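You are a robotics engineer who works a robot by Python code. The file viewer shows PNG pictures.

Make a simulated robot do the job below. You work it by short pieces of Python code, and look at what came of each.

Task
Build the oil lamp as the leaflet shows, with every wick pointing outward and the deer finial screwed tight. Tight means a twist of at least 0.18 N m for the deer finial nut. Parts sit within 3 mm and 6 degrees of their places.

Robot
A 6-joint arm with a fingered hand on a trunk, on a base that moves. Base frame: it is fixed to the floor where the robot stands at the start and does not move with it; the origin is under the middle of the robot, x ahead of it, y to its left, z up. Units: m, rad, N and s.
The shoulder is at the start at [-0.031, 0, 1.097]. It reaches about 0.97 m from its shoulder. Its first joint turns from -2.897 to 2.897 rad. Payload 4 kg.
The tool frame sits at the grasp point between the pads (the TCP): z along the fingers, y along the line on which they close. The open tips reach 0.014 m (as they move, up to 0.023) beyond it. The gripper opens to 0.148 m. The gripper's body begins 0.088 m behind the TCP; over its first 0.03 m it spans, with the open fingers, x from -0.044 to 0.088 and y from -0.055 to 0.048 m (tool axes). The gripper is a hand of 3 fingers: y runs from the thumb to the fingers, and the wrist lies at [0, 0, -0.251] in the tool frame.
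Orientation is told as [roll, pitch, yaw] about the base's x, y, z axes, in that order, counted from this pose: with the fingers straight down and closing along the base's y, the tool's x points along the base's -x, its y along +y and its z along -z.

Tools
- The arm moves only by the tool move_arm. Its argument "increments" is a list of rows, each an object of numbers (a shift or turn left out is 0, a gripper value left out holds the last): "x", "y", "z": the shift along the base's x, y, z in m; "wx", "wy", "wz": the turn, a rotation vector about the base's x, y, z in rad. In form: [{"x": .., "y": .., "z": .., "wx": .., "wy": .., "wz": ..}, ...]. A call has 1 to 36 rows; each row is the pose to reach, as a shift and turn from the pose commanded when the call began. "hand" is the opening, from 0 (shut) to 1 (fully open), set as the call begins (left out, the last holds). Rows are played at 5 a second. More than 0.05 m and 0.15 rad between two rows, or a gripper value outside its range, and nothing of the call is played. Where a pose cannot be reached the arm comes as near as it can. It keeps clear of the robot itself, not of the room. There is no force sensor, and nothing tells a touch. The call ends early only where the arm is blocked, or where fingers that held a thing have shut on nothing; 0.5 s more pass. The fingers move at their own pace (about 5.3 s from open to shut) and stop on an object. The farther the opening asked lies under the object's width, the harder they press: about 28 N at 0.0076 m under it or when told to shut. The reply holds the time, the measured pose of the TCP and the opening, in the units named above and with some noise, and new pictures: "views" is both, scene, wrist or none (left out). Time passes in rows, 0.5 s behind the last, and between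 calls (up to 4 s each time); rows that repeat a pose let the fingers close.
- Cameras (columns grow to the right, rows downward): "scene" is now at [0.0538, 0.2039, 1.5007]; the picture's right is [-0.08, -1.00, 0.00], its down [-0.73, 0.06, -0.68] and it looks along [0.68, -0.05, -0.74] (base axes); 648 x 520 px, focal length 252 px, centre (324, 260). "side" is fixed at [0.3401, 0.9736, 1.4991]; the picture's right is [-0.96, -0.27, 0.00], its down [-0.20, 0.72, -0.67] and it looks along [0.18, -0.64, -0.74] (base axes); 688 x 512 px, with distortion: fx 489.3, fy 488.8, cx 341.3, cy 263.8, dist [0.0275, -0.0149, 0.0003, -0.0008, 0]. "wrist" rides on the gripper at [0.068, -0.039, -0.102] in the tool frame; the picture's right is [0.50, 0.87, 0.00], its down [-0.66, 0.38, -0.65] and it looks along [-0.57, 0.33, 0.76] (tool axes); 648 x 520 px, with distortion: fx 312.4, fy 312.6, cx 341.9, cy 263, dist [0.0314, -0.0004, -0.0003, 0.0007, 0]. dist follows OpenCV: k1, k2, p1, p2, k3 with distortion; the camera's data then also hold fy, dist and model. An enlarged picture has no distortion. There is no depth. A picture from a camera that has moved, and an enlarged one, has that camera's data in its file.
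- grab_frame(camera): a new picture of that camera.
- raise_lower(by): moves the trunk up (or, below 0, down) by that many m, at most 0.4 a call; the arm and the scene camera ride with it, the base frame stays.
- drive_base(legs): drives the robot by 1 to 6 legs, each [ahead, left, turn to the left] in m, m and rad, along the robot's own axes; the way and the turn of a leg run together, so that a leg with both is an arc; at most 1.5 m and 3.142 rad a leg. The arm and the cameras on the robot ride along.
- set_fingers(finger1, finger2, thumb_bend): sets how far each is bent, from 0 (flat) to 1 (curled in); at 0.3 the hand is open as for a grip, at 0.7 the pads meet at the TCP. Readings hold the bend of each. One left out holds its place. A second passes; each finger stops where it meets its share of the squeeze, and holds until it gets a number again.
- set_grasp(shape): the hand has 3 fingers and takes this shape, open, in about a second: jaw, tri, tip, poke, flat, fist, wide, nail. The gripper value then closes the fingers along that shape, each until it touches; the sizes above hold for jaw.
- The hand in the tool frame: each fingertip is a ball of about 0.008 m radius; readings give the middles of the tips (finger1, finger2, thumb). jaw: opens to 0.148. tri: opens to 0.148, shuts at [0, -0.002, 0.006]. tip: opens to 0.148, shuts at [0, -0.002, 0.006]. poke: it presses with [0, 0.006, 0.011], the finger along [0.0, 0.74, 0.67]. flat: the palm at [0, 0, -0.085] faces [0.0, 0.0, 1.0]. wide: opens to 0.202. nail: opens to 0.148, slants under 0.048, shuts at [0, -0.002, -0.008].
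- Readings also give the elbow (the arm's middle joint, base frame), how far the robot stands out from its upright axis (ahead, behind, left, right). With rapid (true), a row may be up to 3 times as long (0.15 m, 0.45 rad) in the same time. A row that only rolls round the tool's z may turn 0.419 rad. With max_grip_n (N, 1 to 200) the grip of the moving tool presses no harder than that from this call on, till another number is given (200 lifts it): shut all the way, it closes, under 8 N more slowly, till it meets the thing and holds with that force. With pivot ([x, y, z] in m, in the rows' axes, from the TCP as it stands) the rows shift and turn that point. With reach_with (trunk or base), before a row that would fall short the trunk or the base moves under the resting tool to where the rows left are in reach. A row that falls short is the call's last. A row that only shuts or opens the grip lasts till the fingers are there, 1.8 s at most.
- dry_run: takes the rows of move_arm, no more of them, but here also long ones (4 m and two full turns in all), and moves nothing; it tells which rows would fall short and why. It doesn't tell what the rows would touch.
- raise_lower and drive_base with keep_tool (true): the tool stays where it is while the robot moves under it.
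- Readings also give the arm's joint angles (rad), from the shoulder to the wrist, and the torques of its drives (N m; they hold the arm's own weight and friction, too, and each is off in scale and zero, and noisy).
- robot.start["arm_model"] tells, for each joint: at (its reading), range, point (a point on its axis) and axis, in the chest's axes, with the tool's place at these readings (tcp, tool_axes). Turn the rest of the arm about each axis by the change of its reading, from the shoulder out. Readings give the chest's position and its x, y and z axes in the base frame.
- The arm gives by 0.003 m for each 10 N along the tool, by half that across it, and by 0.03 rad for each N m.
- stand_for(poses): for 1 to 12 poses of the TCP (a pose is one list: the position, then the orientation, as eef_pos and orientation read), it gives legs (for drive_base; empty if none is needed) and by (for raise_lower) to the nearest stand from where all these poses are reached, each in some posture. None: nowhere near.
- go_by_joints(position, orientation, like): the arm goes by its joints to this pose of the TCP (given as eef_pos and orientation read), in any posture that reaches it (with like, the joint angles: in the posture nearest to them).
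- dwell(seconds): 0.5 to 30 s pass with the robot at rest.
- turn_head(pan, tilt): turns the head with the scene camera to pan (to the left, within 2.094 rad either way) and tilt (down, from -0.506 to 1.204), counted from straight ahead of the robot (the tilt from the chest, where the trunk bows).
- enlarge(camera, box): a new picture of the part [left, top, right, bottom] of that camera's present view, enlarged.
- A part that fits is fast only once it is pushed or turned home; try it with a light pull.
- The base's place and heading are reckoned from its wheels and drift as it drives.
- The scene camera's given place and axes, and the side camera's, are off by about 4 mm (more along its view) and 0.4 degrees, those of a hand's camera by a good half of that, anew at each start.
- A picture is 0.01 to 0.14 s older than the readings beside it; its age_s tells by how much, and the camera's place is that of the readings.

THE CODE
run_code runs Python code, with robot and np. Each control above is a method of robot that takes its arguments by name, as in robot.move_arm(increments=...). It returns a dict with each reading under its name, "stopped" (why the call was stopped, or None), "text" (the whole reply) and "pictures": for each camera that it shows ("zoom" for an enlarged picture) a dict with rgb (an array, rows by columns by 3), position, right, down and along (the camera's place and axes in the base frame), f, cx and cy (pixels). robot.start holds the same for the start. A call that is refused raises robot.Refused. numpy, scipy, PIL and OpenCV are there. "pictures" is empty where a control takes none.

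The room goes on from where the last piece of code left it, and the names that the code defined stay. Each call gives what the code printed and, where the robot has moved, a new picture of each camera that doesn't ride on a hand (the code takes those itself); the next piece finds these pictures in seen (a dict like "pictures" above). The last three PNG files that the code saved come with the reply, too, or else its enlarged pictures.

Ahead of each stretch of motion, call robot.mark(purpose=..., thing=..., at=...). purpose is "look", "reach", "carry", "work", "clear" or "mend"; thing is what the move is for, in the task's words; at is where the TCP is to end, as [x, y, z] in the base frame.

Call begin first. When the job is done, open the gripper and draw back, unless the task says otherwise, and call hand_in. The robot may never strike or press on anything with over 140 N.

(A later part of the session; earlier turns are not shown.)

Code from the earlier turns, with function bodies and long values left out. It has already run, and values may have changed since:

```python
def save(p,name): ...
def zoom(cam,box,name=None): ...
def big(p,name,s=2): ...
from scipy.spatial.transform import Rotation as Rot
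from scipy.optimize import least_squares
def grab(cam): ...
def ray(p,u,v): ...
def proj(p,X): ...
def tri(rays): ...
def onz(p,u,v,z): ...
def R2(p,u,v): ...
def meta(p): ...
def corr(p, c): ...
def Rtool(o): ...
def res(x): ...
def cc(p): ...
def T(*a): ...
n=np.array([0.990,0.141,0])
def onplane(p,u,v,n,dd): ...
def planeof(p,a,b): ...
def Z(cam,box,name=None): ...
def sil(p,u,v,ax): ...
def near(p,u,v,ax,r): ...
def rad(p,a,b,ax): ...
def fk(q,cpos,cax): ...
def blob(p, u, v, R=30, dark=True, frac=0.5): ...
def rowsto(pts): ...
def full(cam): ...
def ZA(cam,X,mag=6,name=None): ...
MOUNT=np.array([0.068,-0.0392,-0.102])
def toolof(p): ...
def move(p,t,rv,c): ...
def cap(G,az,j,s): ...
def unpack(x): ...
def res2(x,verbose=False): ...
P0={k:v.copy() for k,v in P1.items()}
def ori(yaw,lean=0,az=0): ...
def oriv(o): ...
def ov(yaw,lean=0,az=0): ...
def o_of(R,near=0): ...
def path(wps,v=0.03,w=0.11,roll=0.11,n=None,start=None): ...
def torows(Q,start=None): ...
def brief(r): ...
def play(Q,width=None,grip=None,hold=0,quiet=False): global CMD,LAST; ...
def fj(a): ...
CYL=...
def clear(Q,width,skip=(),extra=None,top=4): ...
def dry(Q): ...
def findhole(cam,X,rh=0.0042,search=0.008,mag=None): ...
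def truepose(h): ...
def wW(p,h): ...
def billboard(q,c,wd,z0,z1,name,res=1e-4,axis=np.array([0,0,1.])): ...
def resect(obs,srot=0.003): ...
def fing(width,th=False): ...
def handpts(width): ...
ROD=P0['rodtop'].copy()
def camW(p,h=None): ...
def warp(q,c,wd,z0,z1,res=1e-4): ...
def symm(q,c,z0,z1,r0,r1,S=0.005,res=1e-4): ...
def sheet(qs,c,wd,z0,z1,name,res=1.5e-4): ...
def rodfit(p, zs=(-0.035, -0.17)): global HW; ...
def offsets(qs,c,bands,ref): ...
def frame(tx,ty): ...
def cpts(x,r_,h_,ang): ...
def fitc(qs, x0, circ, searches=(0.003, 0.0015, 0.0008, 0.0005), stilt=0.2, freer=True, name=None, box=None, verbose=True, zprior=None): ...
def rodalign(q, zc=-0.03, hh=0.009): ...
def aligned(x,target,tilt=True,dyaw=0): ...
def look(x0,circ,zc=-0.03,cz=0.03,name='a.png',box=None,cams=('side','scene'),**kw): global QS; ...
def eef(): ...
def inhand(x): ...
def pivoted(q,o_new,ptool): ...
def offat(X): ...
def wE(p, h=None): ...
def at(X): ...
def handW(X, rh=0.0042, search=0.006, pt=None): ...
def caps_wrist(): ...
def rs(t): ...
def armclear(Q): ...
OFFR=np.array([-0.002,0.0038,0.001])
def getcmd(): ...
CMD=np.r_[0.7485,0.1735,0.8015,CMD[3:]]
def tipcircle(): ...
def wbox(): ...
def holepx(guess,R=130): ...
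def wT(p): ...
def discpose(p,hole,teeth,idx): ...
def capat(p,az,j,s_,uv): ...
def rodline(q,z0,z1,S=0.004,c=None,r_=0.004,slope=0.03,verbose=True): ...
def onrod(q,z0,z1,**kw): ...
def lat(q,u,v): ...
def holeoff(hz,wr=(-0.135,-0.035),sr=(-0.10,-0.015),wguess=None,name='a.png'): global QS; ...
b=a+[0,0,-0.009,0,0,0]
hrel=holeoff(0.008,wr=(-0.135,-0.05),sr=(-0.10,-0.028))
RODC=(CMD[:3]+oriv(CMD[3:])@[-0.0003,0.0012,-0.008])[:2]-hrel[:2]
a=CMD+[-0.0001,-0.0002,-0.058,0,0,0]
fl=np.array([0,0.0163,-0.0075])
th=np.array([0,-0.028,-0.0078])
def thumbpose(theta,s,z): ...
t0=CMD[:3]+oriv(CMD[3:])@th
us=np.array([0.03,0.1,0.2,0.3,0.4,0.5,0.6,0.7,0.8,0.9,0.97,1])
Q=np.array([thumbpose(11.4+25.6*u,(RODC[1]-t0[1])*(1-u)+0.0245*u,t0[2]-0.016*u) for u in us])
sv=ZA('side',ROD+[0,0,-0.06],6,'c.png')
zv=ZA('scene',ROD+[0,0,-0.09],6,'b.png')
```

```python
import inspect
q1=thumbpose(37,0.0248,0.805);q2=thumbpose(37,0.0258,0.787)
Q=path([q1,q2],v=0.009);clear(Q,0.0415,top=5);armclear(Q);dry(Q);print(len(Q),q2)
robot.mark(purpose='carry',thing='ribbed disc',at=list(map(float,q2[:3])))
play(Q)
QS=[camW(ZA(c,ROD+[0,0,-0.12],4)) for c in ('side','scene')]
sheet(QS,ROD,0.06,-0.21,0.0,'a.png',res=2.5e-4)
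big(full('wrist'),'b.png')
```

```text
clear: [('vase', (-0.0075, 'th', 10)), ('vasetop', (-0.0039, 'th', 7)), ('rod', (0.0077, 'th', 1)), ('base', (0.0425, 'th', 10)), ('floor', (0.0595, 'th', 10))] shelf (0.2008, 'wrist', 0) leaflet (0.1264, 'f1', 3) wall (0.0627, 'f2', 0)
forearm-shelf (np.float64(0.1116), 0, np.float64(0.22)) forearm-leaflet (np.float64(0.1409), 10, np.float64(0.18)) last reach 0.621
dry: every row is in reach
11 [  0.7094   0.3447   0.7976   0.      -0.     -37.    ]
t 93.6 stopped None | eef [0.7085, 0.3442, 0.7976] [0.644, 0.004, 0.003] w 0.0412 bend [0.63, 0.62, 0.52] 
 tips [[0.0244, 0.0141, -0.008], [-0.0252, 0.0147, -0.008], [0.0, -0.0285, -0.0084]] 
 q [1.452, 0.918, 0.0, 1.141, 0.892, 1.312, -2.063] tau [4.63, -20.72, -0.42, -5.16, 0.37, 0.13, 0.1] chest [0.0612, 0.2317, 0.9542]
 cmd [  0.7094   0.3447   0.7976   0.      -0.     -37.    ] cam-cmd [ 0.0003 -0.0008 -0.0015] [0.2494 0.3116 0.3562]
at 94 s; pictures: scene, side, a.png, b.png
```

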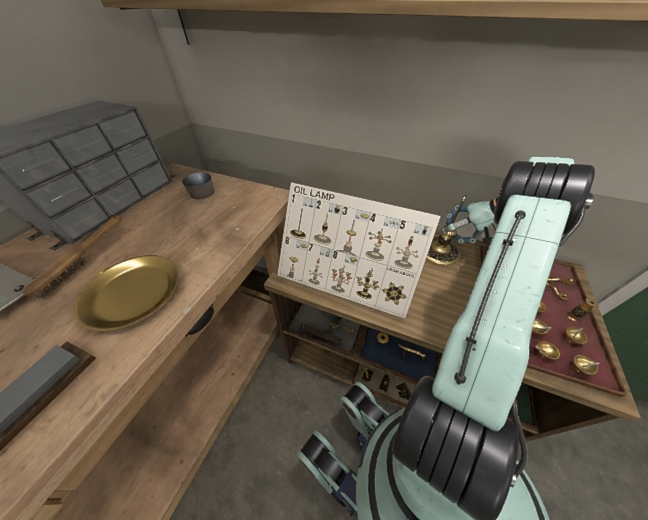

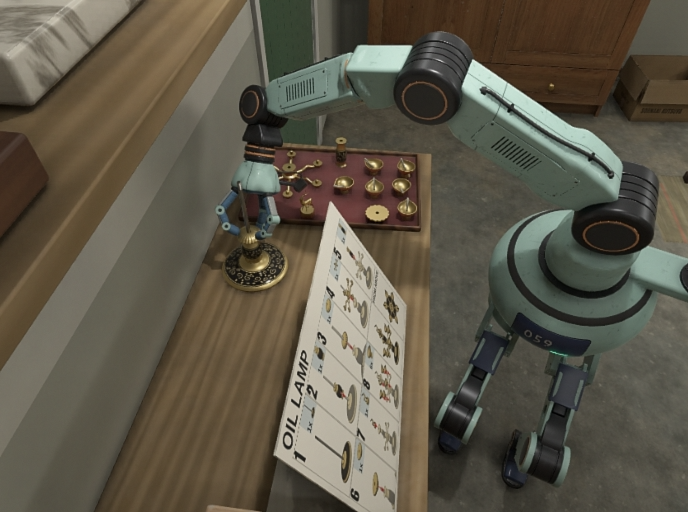

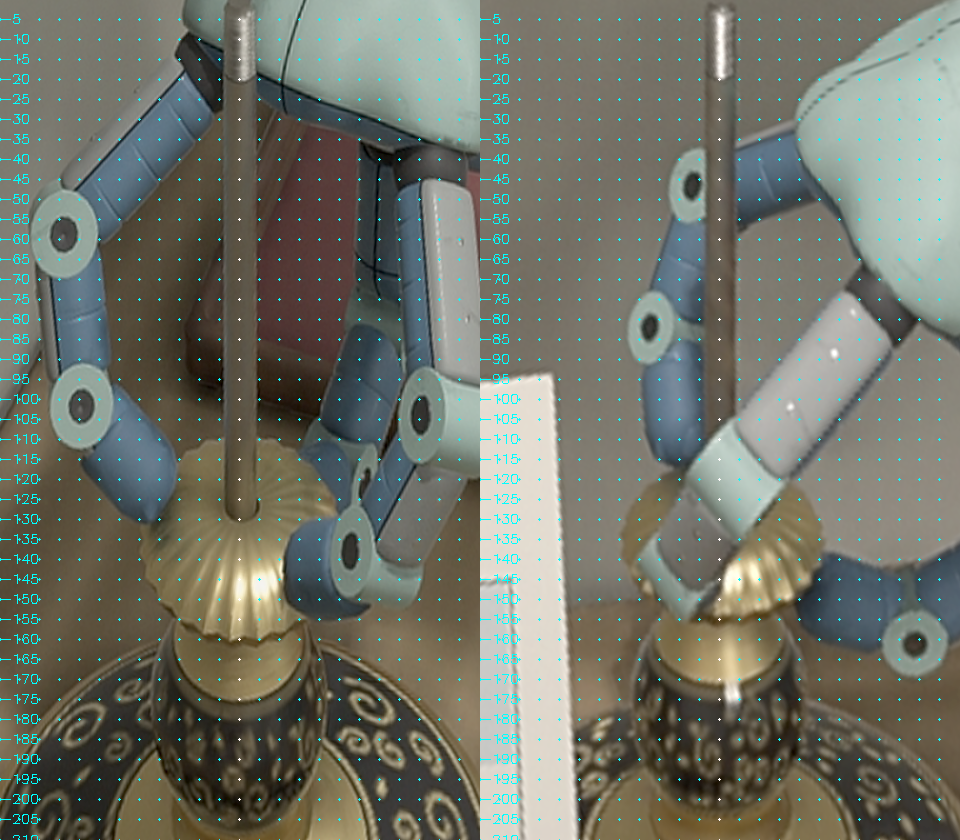

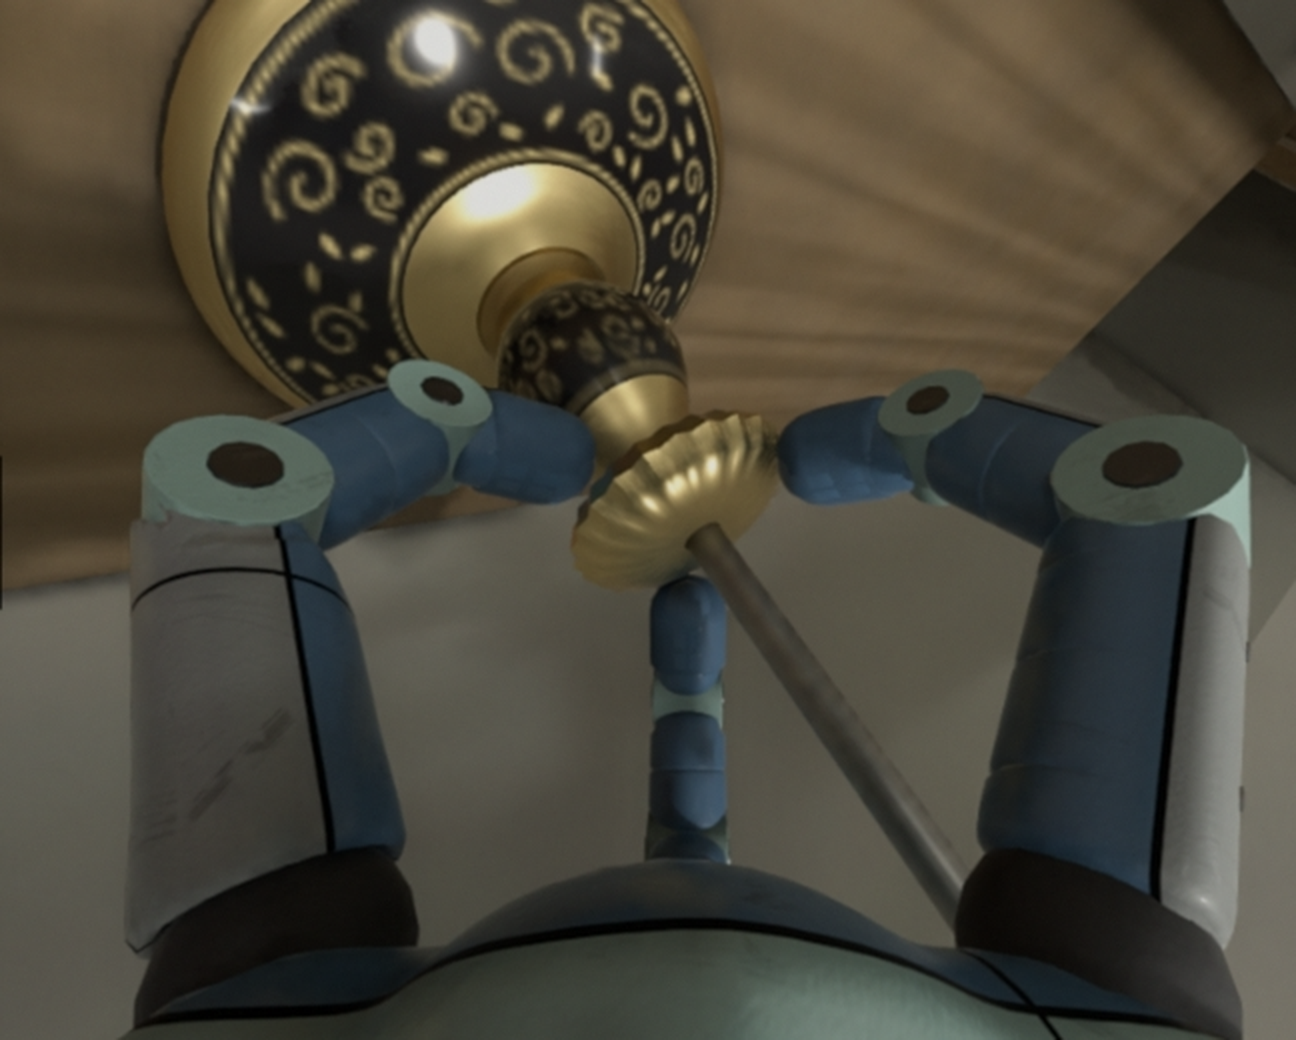

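```python
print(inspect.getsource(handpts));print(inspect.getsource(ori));print(robot.start['arm_model']);print(MOUNT,th)
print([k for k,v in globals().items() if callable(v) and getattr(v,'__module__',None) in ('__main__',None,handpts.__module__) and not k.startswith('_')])
Z('side',[190,80,330,290][:2]+[190+140,80+104],'a.png');Z('side',[180,150,320,254],'b.png')
```

```text
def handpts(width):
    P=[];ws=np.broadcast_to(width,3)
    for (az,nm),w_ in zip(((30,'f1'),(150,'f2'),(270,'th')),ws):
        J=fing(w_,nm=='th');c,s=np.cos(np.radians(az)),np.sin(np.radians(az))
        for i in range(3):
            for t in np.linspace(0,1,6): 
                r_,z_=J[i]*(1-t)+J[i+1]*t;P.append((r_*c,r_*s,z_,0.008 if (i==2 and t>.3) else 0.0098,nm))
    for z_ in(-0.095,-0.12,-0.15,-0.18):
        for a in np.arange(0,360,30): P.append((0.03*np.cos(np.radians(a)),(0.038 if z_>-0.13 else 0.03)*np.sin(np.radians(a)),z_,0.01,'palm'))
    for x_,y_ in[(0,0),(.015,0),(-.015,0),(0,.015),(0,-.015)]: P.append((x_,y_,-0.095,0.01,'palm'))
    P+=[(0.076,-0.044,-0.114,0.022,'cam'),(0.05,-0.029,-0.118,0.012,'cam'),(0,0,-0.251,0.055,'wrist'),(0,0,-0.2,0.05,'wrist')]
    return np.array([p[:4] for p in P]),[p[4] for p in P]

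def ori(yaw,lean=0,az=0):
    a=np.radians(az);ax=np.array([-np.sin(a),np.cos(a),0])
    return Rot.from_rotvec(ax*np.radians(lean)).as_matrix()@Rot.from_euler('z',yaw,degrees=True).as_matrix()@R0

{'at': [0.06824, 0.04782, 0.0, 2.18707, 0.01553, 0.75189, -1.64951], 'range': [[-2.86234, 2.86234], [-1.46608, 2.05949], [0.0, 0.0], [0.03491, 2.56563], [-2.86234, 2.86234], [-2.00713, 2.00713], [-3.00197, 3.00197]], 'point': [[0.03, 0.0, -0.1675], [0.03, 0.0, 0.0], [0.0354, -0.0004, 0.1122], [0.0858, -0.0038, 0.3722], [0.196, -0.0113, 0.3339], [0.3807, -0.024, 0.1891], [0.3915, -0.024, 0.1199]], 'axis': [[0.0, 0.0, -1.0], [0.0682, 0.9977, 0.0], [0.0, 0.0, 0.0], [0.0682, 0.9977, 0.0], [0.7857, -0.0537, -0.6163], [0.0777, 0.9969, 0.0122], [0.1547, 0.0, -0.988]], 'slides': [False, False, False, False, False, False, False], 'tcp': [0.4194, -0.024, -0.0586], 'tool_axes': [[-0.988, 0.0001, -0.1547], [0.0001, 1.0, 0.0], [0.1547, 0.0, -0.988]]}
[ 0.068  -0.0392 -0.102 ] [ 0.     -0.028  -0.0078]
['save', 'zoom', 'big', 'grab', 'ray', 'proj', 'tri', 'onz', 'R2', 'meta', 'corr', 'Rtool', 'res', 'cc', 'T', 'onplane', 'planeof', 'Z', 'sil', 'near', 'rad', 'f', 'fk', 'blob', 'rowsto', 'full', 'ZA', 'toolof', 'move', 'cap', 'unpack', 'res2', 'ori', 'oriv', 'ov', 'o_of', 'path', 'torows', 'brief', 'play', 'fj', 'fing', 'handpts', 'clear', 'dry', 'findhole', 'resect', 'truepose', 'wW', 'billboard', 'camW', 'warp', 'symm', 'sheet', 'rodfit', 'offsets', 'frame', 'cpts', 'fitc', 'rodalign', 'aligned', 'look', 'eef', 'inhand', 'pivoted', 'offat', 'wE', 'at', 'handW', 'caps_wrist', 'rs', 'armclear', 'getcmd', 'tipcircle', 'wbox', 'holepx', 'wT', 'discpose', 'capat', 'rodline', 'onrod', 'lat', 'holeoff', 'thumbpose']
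at 94 s; pictures: a.png, b.png
```

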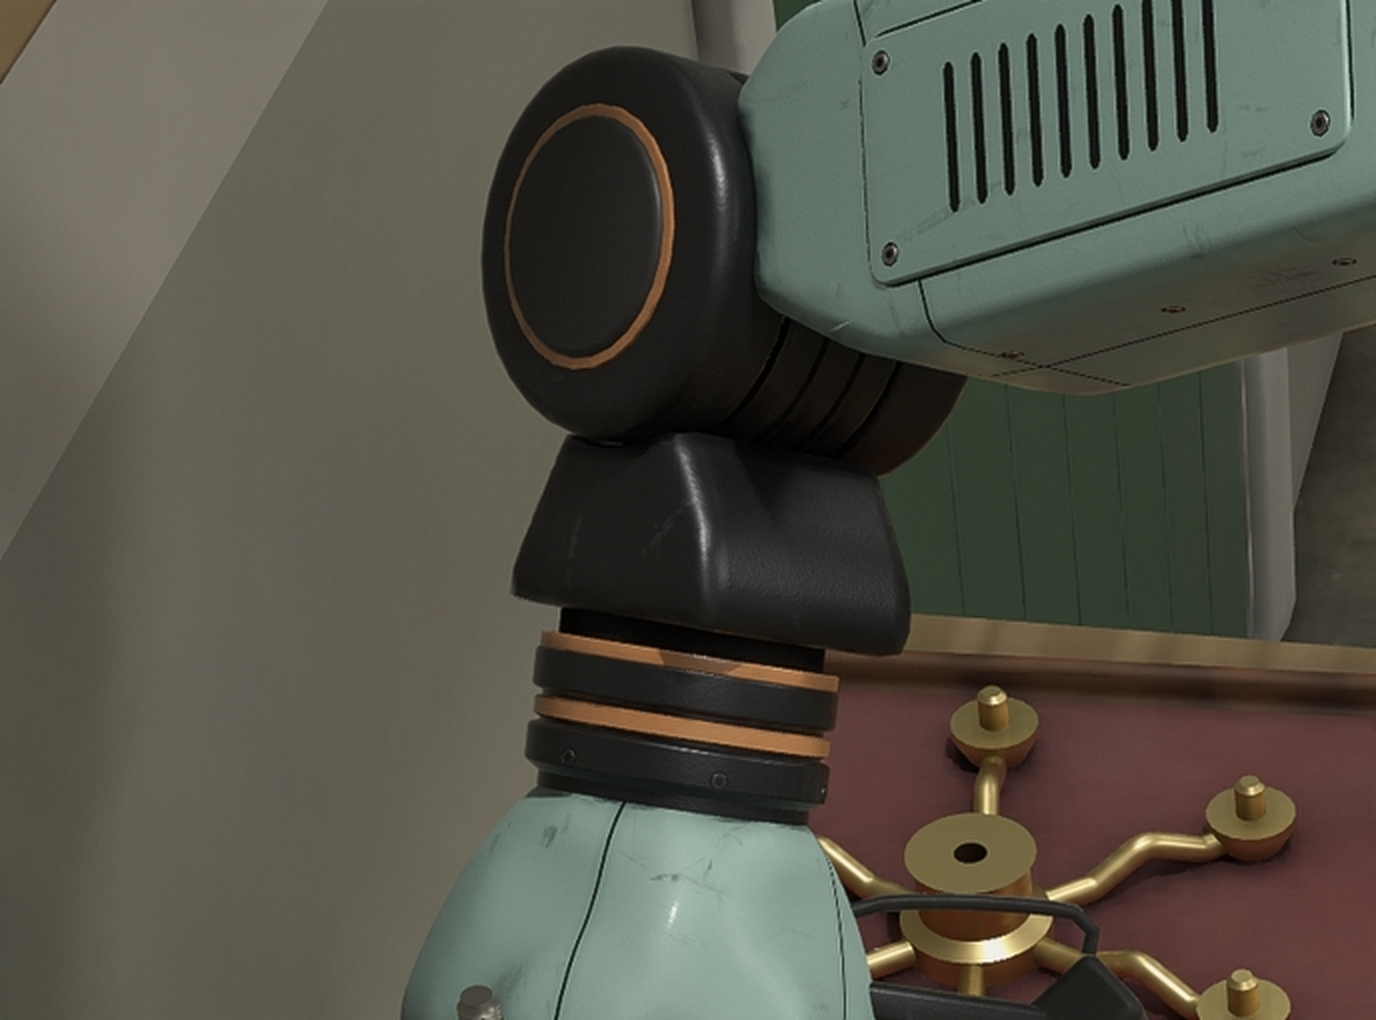

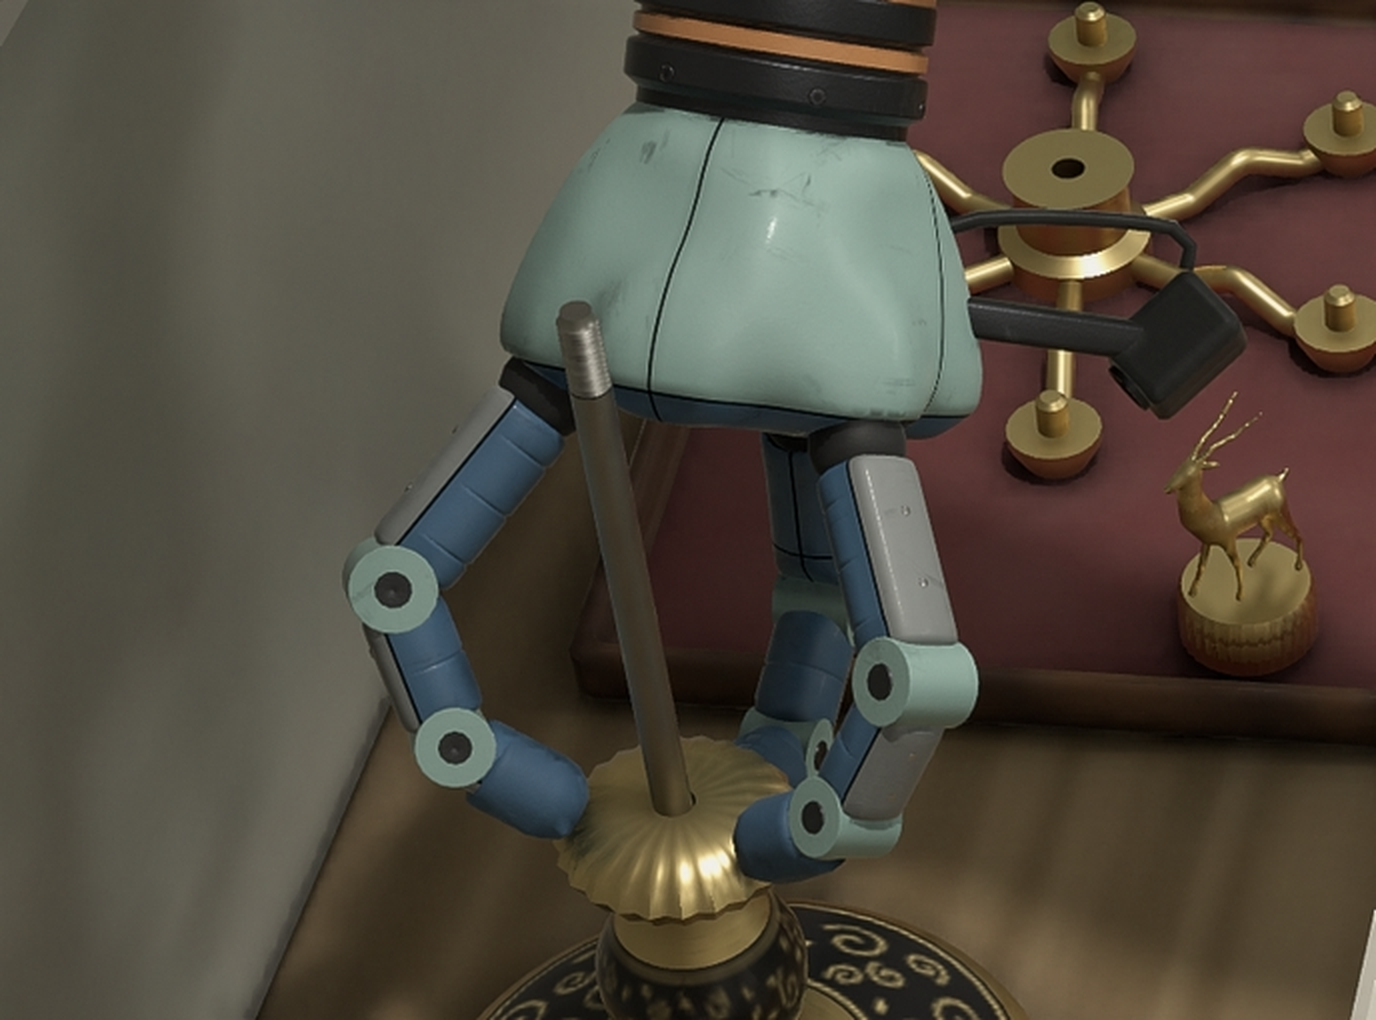

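```python
print(fing(0.040,False),fing(0.052,False),fing(0.025,False))
COL={'slim':(0.0148,0.837,0.908),'plate':(0.0272,0.912,0.924),'nut':(0.0167,0.924,0.942),'deer':(0.023,0.942,0.995)}
def pegclear(paz,yaw,lean,az,width,zt=0.843,ret=False):
    c=ROD[:2]+0.081*np.array([np.cos(np.radians(paz)),np.sin(np.radians(paz))])
    H,nm=HP[width];R_=ori(yaw,lean,az);X=np.r_[c,zt]+(H[:,:3]-[0,0,0.006])@R_.T;D={}
    for k,(r_,z0,z1) in COL.items():
        dr=np.hypot(X[:,0]-ROD[0],X[:,1]-ROD[1])-r_;dz=np.maximum(X[:,2]-z1,z0-X[:,2]);D[k]=np.hypot(np.maximum(dr,0),np.maximum(dz,0))+np.minimum(np.maximum(dr,dz),0)
    D['wall']=0.869-X@n
    o={k:(round(float((d-H[:,3]).min()),4),nm[(d-H[:,3]).argmin()]) for k,d in D.items()}
    return o if ret else min(v[0] for v in o.values())
HP={w:handpts(w) for w in (0.04,0.05)}
for paz in (38.1,):
  for lean in (0,5,10,15,20):
    best=[]
    for yaw in range(-120,121,10):
        rel=((30+yaw-paz)%120)
        if not 30<=rel<=90: continue
        for az in (range(0,360,15) if lean else [0]):
            best.append((min(pegclear(paz,yaw,lean,az,0.05,z) for z in (0.843,0.858)),yaw,az,round(rel)))
    best.sort(reverse=True);print(lean,best[:4],pegclear(paz,best[0][1],lean,best[0][2],0.05,ret=True))
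```

```text
[[ 0.039  -0.093 ]
 [ 0.053  -0.0416]
 [ 0.044  -0.0091]
 [ 0.028   0.006 ]] [[ 0.039  -0.093 ]
 [ 0.0566 -0.0427]
 [ 0.0493 -0.0098]
 [ 0.034   0.006 ]] [[ 0.039  -0.093 ]
 [ 0.048  -0.0405]
 [ 0.0369 -0.0087]
 [ 0.0205  0.006 ]]
0 [(-0.0055, 50, 0, 42), (-0.0055, 40, 0, 32), (-0.0055, -70, 0, 42), (-0.0055, -80, 0, 32)] {'slim': (0.0082, 'f1'), 'plate': (0.0005, 'f1'), 'nut': (0.0137, 'f1'), 'deer': (0.0124, 'f1'), 'wall': (-0.0055, 'wrist')}
5 [(0.0069, -80, 135, 32), (0.0064, -80, 150, 32), (0.0051, -80, 165, 32), (0.0038, -80, 180, 32)] {'slim': (0.0183, 'th'), 'plate': (0.0095, 'th'), 'nut': (0.0185, 'palm'), 'deer': (0.0122, 'palm'), 'wall': (0.0069, 'palm')}
10 [(0.0106, -80, 135, 32), (0.0086, -80, 150, 32), (0.0081, -80, 120, 32), (0.0044, -80, 165, 32)] {'slim': (0.0209, 'th'), 'plate': (0.0134, 'th'), 'nut': (0.0204, 'palm'), 'deer': (0.0141, 'palm'), 'wall': (0.0123, 'palm')}
15 [(0.0141, -80, 135, 32), (0.0114, -80, 120, 32), (0.01, -80, 150, 32), (0.0065, -70, 120, 42)] {'slim': (0.0231, 'th'), 'plate': (0.0175, 'palm'), 'nut': (0.0236, 'palm'), 'deer': (0.0174, 'palm'), 'wall': (0.0175, 'f2')}
20 [(0.0181, -80, 135, 32), (0.0147, -80, 120, 32), (0.0101, -80, 150, 32), (0.0097, -70, 120, 42)] {'slim': (0.0245, 'th'), 'plate': (0.0197, 'palm'), 'nut': (0.0255, 'palm'), 'deer': (0.0192, 'palm'), 'wall': (0.0191, 'f2')}
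at 94 s; pictures: none, as the robot has not moved
```

```python
CYL['disc']=(ROD[0],ROD[1],0.026,0.793,0.803);CYL['disctop']=(ROD[0],ROD[1],0.014,0.793,0.809)
for w in (0.06,0.1,0.148): clear([CMD],w)
hub=P0['hub'];offH=np.array([-0.0015,0.0042,0.001])
pre=np.r_[hub[:2]-offH[:2],0.764,ov(-14)]
wps=[np.r_[0.7094,0.27,0.835,ov(-2,32,270)],np.r_[0.728,0.13,0.83,ov(-9,12,270)],np.r_[pre[0],pre[1]+0.012,0.795,ov(-14,1,270)],pre]
Q=path(wps,v=0.024);print(len(Q))
clear(Q[:6],0.148);clear(Q[:8],0.11);clear(Q[6:14],0.10);clear(Q[12:],0.07);armclear(Q);dry(Q)
robot.mark(purpose='clear',thing='ribbed disc',at=list(map(float,CMD[:3])))
LAST=robot.set_grasp(shape='jaw');brief(LAST)
robot.mark(purpose='reach',thing='six-arm ring',at=list(map(float,pre[:3])))
play(Q,width=0.046,grip=15)
big(full('wrist'),'b.png');ZA('side',ROD+[0,0,-0.14],5,'a.png')
hw=handW(hub)
```

```text
clear: [('vase', (-0.0017, 'th', 0)), ('disc', (0.0016, 'f1', 0)), ('vasetop', (0.0043, 'th', 0)), ('disctop', (0.0135, 'f1', 0))] shelf (0.2649, 'wrist', 0) leaflet (0.1221, 'f1', 0) wall (0.0583, 'f2', 0)
clear: [('vase', (0.0143, 'th', 0)), ('rod', (0.0144, 'palm', 0)), ('vasetop', (0.0203, 'th', 0)), ('disc', (0.0215, 'f1', 0))] shelf (0.2649, 'wrist', 0) leaflet (0.11, 'f1', 0) wall (0.0474, 'f2', 0)
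clear: [('base', (0.0105, 'th', 0)), ('rod', (0.0144, 'palm', 0)), ('floor', (0.0275, 'th', 0)), ('vase', (0.0334, 'th', 0))] shelf (0.2649, 'wrist', 0) leaflet (0.0985, 'f1', 0) wall (0.0346, 'f2', 0)
19
clear: [('base', (0.0139, 'th', 0)), ('rod', (0.0186, 'palm', 0)), ('floor', (0.0309, 'th', 0)), ('deer', (0.0323, 'th', 5))] shelf (0.2108, 'wrist', 5) leaflet (0.0986, 'f1', 0) wall (0.0352, 'f2', 0)
clear: [('rod', (0.0186, 'palm', 0)), ('vase', (0.0228, 'th', 0)), ('base', (0.0253, 'th', 0)), ('disc', (0.0257, 'f1', 0))] shelf (0.2002, 'wrist', 7) leaflet (0.1078, 'f1', 0) wall (0.0452, 'f2', 0)
clear: [('deer', (0.0392, 'th', 0)), ('wall', (0.0528, 'f2', 7)), ('hub', (0.0641, 'th', 7)), ('disc', (0.0724, 'f1', 0))] shelf (0.1874, 'wrist', 5) leaflet (0.1634, 'f1', 0) wall (0.0528, 'f2', 7)
clear: [('hub', (0.0237, 'f1', 6)), ('p1', (0.0372, 'f2', 6)), ('p2', (0.0373, 'th', 6)), ('p3', (0.0404, 'th', 6))] shelf (0.1888, 'wrist', 0) leaflet (0.2751, 'f1', 0) wall (0.0591, 'f2', 2)
forearm-shelf (np.float64(0.1188), 8, np.float64(0.22)) forearm-leaflet (np.float64(0.1447), 0, np.float64(0.18)) last reach 0.681
dry: every row is in reach
t 94.5 stopped None | eef [0.7085, 0.3442, 0.7977] [0.642, 0.004, 0.003] w 0.1414 bend [0.32, 0.32, 0.32] 
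 tips [[0.0675, 0.0389, 0.007], [-0.0694, 0.0393, 0.0071], [0.0, -0.0796, 0.007]] 
 q [1.452, 0.918, 0.0, 1.14, 0.89, 1.312, -2.061] tau [4.4, -20.28, -0.47, -5.2, 0.45, 0.15, 0.06] chest [0.0612, 0.2317, 0.9542]
t 98.5 stopped None | eef [0.7416, 0.0318, 0.7653] [0.005, 0.003, -0.242] w 0.046 bend [0.58, 0.58, 0.58] 
 tips [[0.0277, 0.0149, 0.0062], [-0.0266, 0.0154, 0.0062], [-0.0003, -0.0313, 0.0057]] 
 q [1.677, 1.234, 0.0, 0.548, 0.225, 1.391, -1.721] tau [4.91, -23.09, -0.51, -5.46, -0.02, -0.09, -0.01] chest [0.0612, 0.2316, 0.9542]
 cmd [  0.7404   0.0317   0.764  -14.       0.       0.    ] cam-cmd [-0.0003 -0.0011  0.0004] [ 0.1082  0.2766 -0.3421]
hand true [0.7381 0.0361 0.7656] extra off [-4.7047  0.6795  0.    ] true-cmd [-2.2943  4.3562  1.6   ]
at 99 s; pictures: scene, side, b.png, a.png
```

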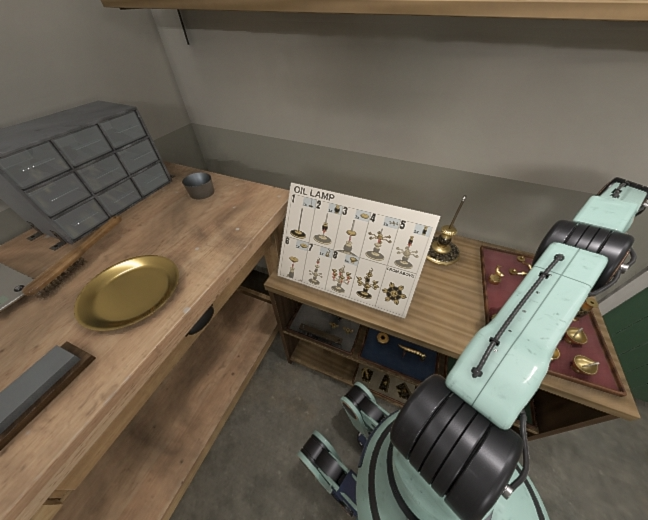

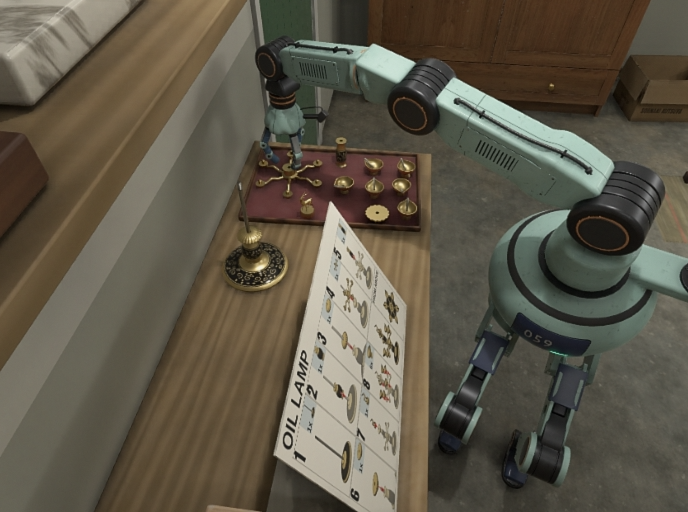

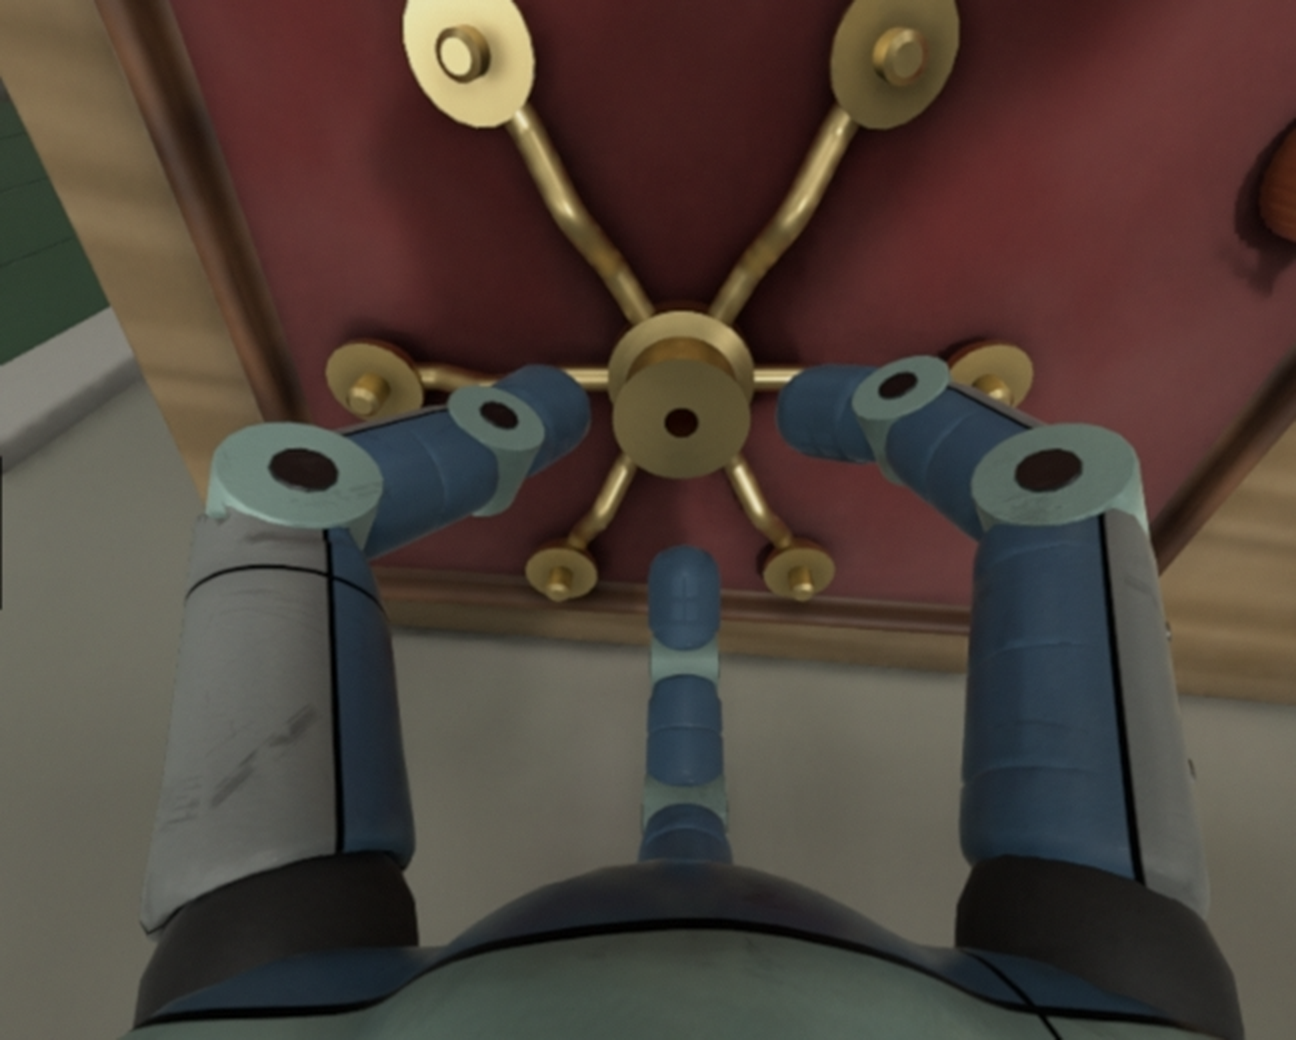

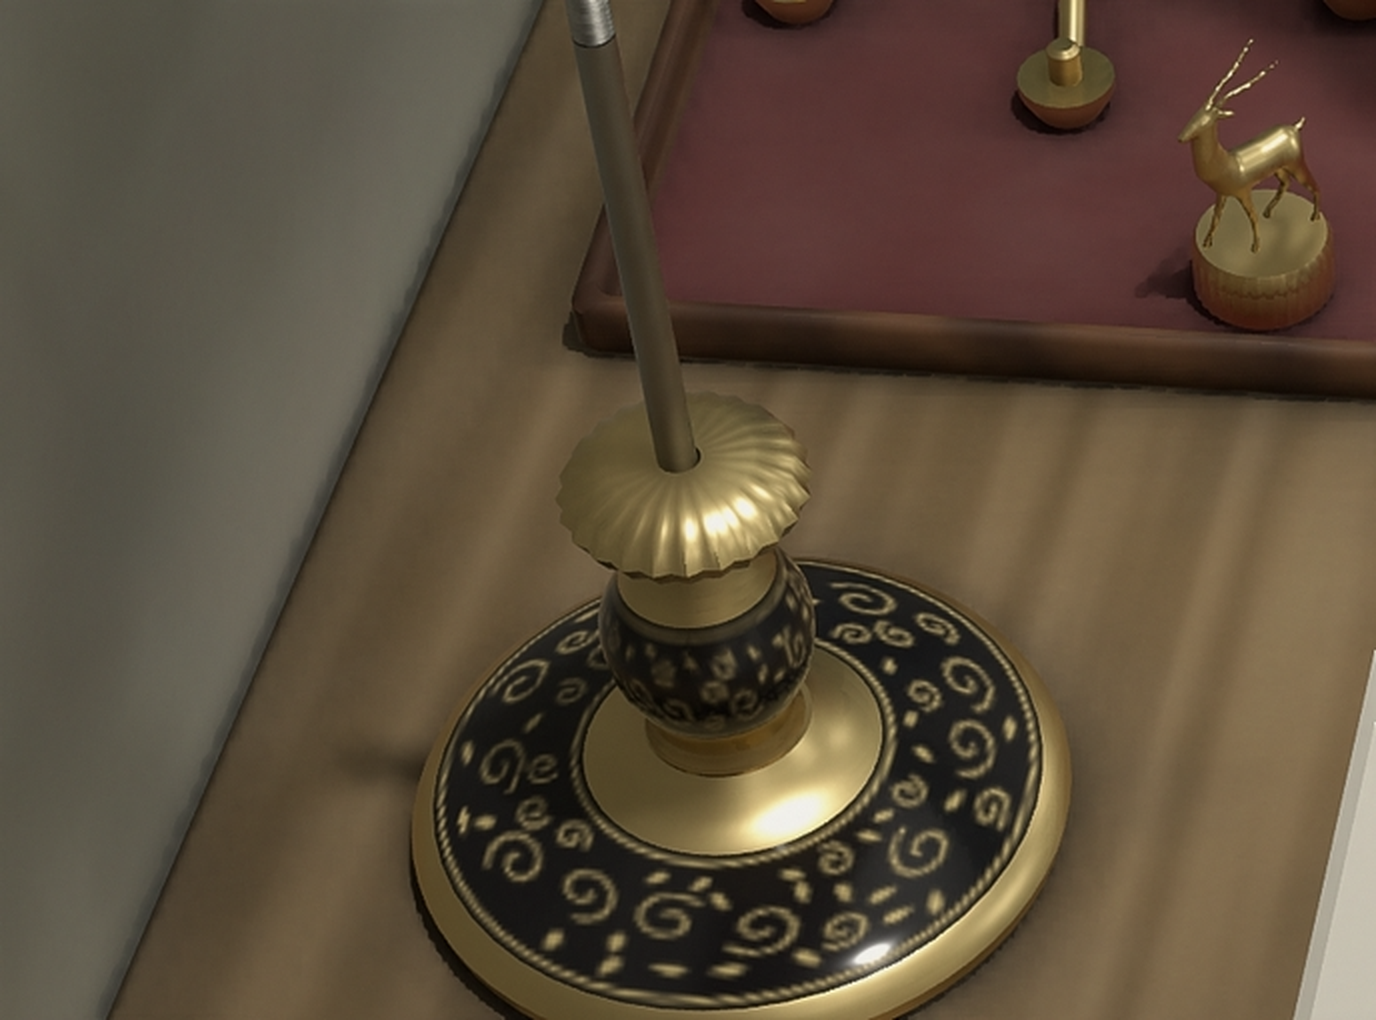

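```python
def ringtool(p,pts,hole):
    # pts: {k:(u,v)} doubled px; pegs at tool azimuth 60k
    q=wT(p);ks=list(pts)
    def model(x):
        R_=Rot.from_rotvec(x[3:6]).as_matrix();P=np.array([[0.081*np.cos(np.radians(60*k)),0.081*np.sin(np.radians(60*k)),0.0086] for k in ks]+[[0,0,0]]);return x[:3]+P@R_.T
    uv=np.array([pts[k] for k in ks]+[hole])/2
    s=least_squares(lambda x:(proj(q,model(x))-uv).ravel(),np.r_[0,0,0.02,0,0,0]);print('ring top in tool mm',s.x[:3]*1e3,'rot deg',np.degrees(s.x[3:]),'res',s.fun.round(1));return s.x
p=full('wrist')
x=ringtool(p,{5:(456,54),0:(904,54),4:(364,402),3:(557,590),2:(803,589)},(681,423))
print({k:P0[k] for k in P0 if k.startswith('p')})
```

```text
ring top in tool mm [-0.0309 -0.8157 29.4796] rot deg [0.1223 0.147  0.0603] res [-0.4  0.3  0.4  0.6 -0.6 -0.2  0.7  0.2  0.2  0.4 -0.1 -1.5]
{'plate': array([0.4887, 0.1291, 0.7238]), 'p1': array([0.8176, 0.0165, 0.7272]), 'p2': array([ 0.7613, -0.0425,  0.7272]), 'p3': array([ 0.6825, -0.0228,  0.7272]), 'p4': array([0.6599, 0.0555, 0.7272]), 'p5': array([0.7162, 0.1144, 0.7272]), 'p6': array([0.7953, 0.0948, 0.7272])}
at 99 s; pictures: none, as the robot has not moved
```

```python
g=np.r_[CMD[:2]+[0.0003,-0.0005],0.7348,ov(-14)]
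robot.mark(purpose='reach',thing='six-arm ring',at=list(map(float,g[:3])))
play(path([g],n=4),quiet=True)
p=wbox();q=wT(p);e=proj(q,np.array([0,0,0.]))[0]*2;b=blob(p,*e,130);b=blob(p,*b,130);print(e,b,onz(q,b[0]/2,b[1]/2,0.0)*1e3);brief(LAST)
play([g],width=0,grip=15);tipcircle()
big(full('wrist'),'b.png');ZA('side',hub,5,'a.png')
p=wbox();b=blob(p,*b,130);b=blob(p,*b,130);print(b,onz(wT(p),b[0]/2,b[1]/2,0.0)*1e3);HB=b
```

```text
[649.2519 634.0547] (np.float64(642.3061021361304), np.float64(629.599207564505)) [ 0.1201 -0.7462  0.    ]
t 99.6 stopped None | eef [0.7408, 0.0326, 0.7345] [0.005, 0.003, -0.242] w 0.046 bend [0.58, 0.58, 0.58] 
 tips [[0.0277, 0.0149, 0.0062], [-0.0266, 0.0154, 0.0062], [-0.0003, -0.0313, 0.0057]] 
 q [1.667, 1.262, 0.0, 0.574, 0.227, 1.337, -1.724] tau [4.96, -22.89, -0.56, -5.37, 0.01, -0.1, 0.03] chest [0.0612, 0.2317, 0.9542]
t 101.1 stopped None | eef [0.7409, 0.0322, 0.7346] [0.004, 0.002, -0.241] w 0.0306 bend [0.62, 0.63, 0.62] 
 tips [[0.0204, 0.0128, 0.0046], [-0.0187, 0.0111, 0.005], [-0.0007, -0.0226, 0.0058]] 
 q [1.669, 1.262, 0.0, 0.574, 0.227, 1.335, -1.724] tau [4.64, -23.17, -0.35, -5.67, 0.17, 0.04, 0.05] chest [0.0612, 0.2316, 0.9542]
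 cmd [  0.7407   0.0312   0.7348 -14.       0.       0.    ] cam-cmd [ 0.0012 -0.0012 -0.0008] [ 0.0869  0.0963 -0.1954]
tip circle [0.0014 0.0002 0.0229] z [0.0046 0.005  0.0058]
(np.float64(651.5199823402949), np.float64(629.0919072481572)) [ 0.5532 -0.0994  0.    ]
at 101 s; pictures: scene, side, b.png, a.png
```

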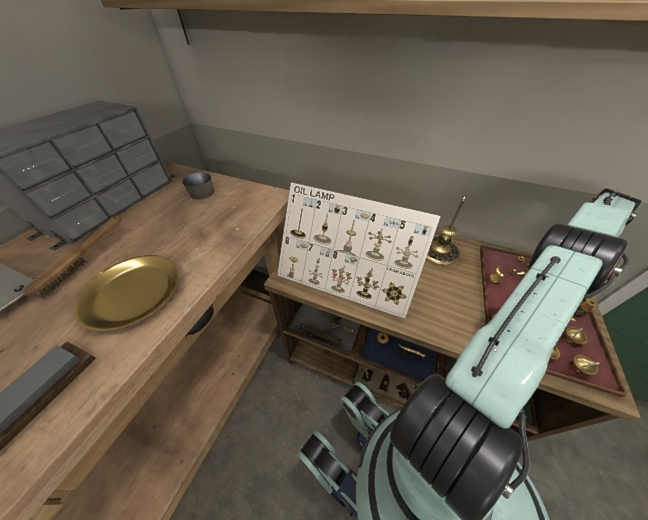

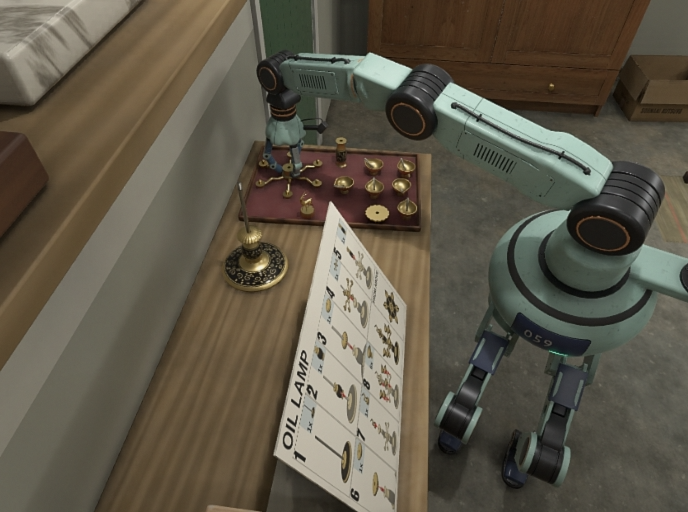

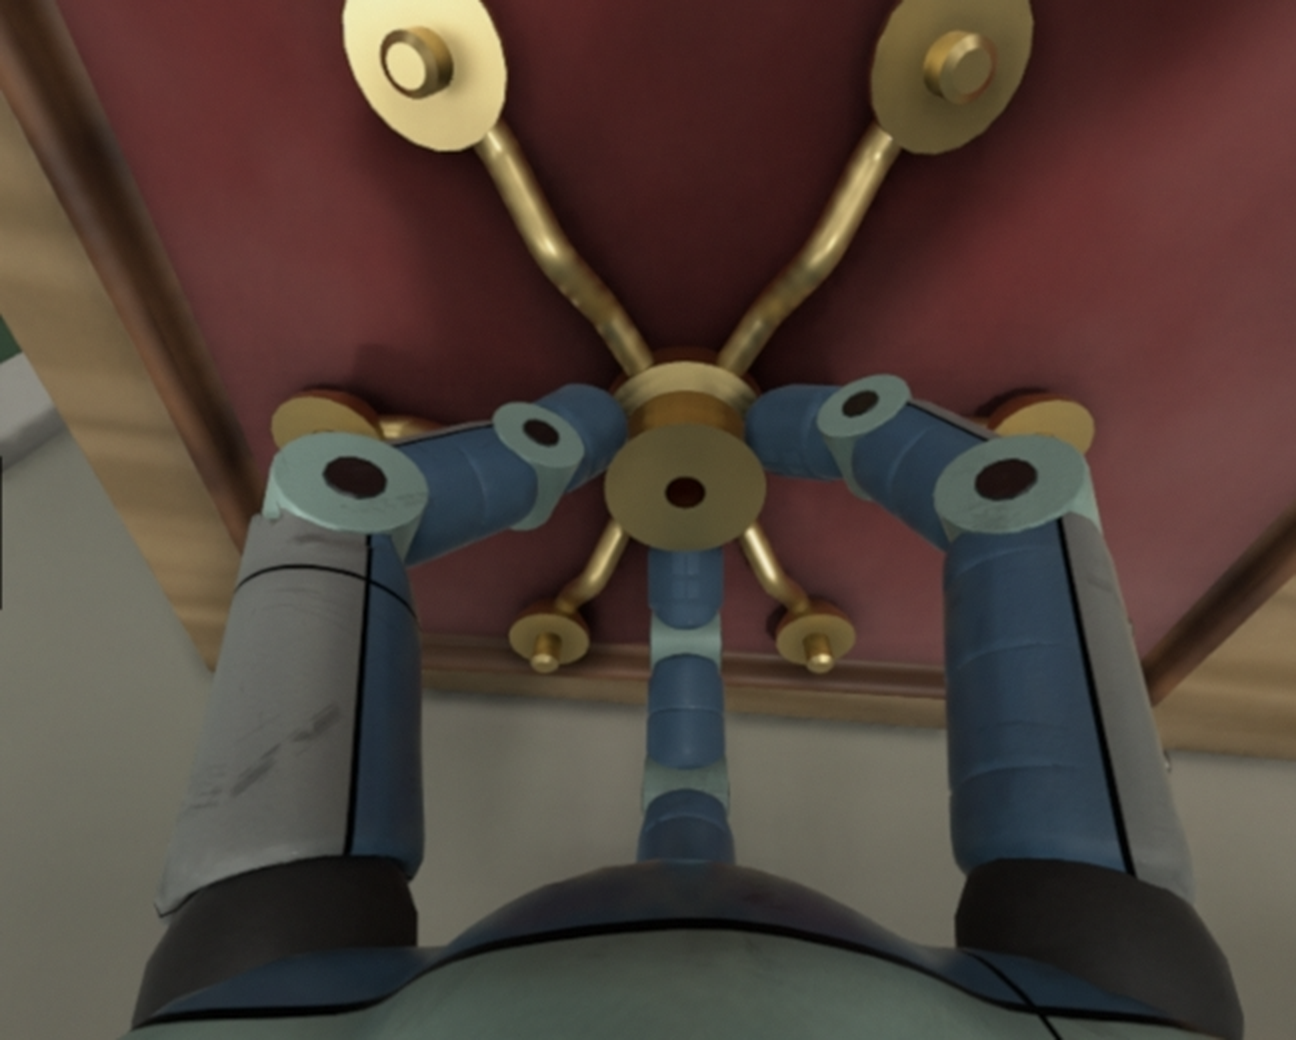

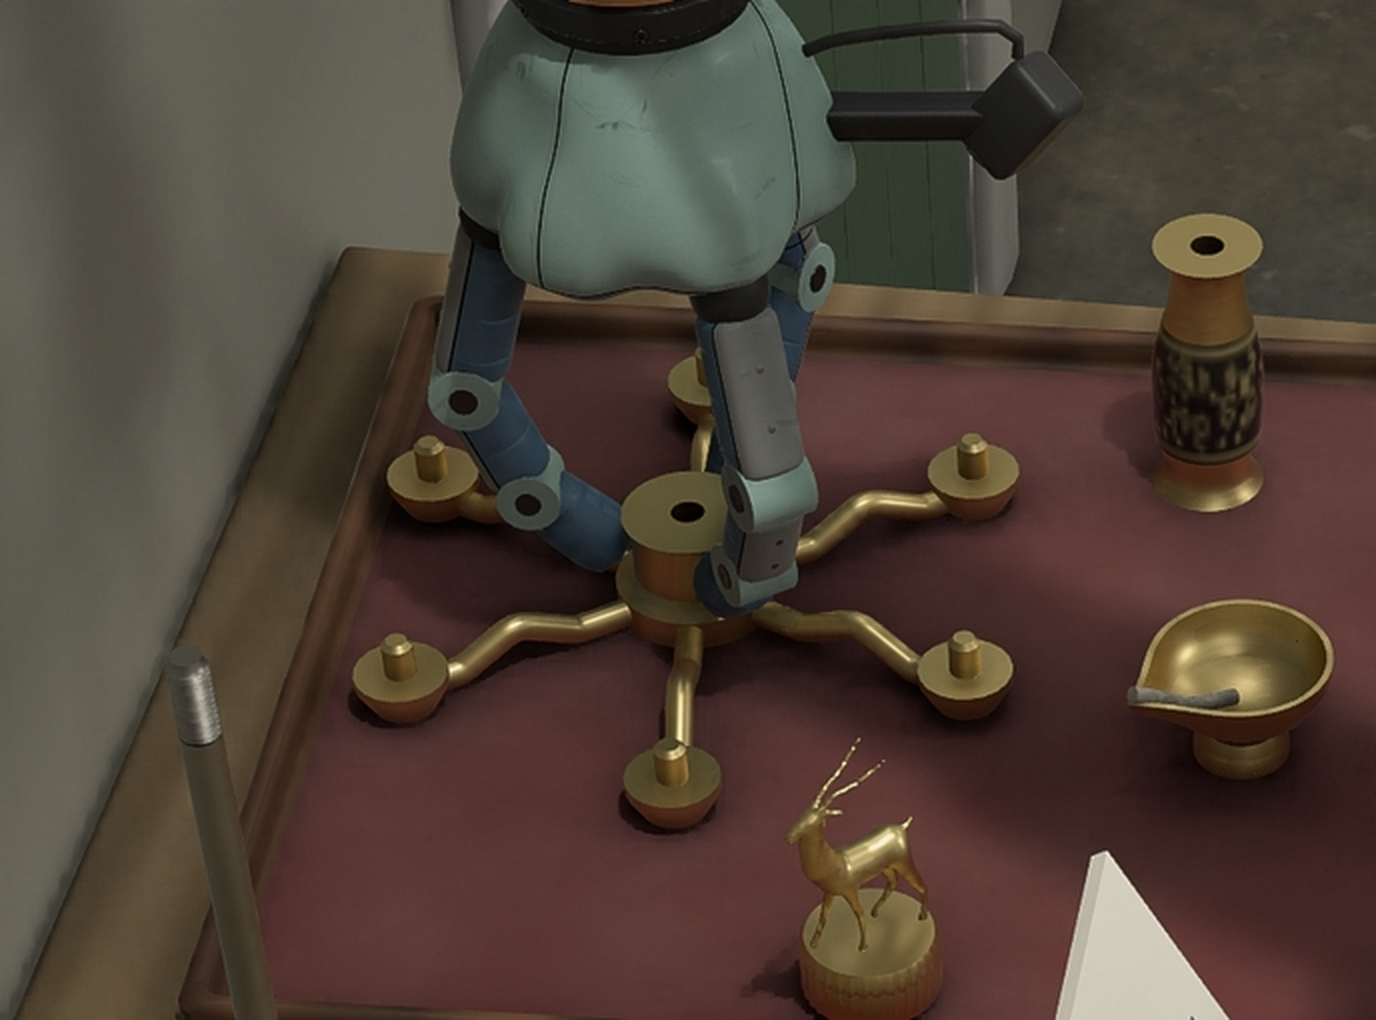

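```python
for k in ['hub']+['p%d'%i for i in range(1,7)]: CYL.pop(k,None)
ringpts=np.array([[r_*np.cos(a),r_*np.sin(a),0.0176,0.011] for a in np.radians(np.arange(0,360,60)) for r_ in (0.0,0.03,0.055,0.082)])
hov=np.r_[ROD[:2]-OFFR[:2]+[0.0005,0],0.9349+0.007+0.0276,ov(-22)]
wps=[CMD+[0,0,0.012,0,0,0],np.r_[0.738,0.036,0.80,ov(-14)],np.r_[0.729,0.12,0.925,ov(-17)],np.r_[0.718,0.235,0.978,ov(-20)],np.r_[hov[0]+0.002,hov[1]-0.025,0.977,ov(-22)],hov]
Q=np.vstack([CMD+[0,0,0.003,0,0,0],path(wps,v=0.028,start=CMD+[0,0,0.003,0,0,0])]);print(len(Q))
clear(Q[3:],0.03,extra=ringpts);armclear(Q);dry(Q)
robot.mark(purpose='carry',thing='six-arm ring',at=list(map(float,hov[:3])))
play(Q);tipcircle()
big(full('wrist'),'b.png');ZA('side',ROD+[0,0,0.005],4.5,'a.png')
p=wbox();b=blob(p,*HB,130);b=blob(p,*b,130);print(b,HB)
```

```text
21
clear: [('rod', (0.0059, 'part', 17)), ('shelf', (0.034, 'wrist', 12)), ('slim', (0.0348, 'part', 0)), ('wall', (0.0356, 'part', 17))] shelf (0.034, 'wrist', 12) leaflet (0.0913, 'part', 17) wall (0.0356, 'part', 17)
forearm-shelf (np.float64(0.0254), 16, np.float64(0.12)) forearm-leaflet (np.float64(0.1937), 0, np.float64(0.35)) last reach 0.683
dry: every row is in reach
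t 105.7 stopped None | eef [0.71, 0.3435, 0.9703] [-0.001, -0.001, -0.382] w 0.0301 bend [0.62, 0.63, 0.62] 
 tips [[0.0199, 0.0107, 0.0051], [-0.0173, 0.0115, 0.0049], [-0.0007, -0.0226, 0.0058]] 
 q [1.299, 0.768, 0.0, 0.693, 0.211, 1.62, -1.141] tau [4.77, -21.46, -0.4, -6.08, 0.01, -0.1, 0.0] chest [0.0614, 0.2317, 0.9542]
 cmd [  0.7101   0.3424   0.9695 -22.       0.       0.    ] cam-cmd [-0.0001 -0.0002  0.0014] [ 0.2016  0.0839 -0.0736]
tip circle [ 0.001  -0.0007  0.022 ] z [0.0051 0.0049 0.0058]
(np.float64(649.7679487179487), np.float64(623.6903663003663)) (np.float64(651.5199823402949), np.float64(629.0919072481572))
at 106 s; pictures: scene, side, b.png, a.png
```

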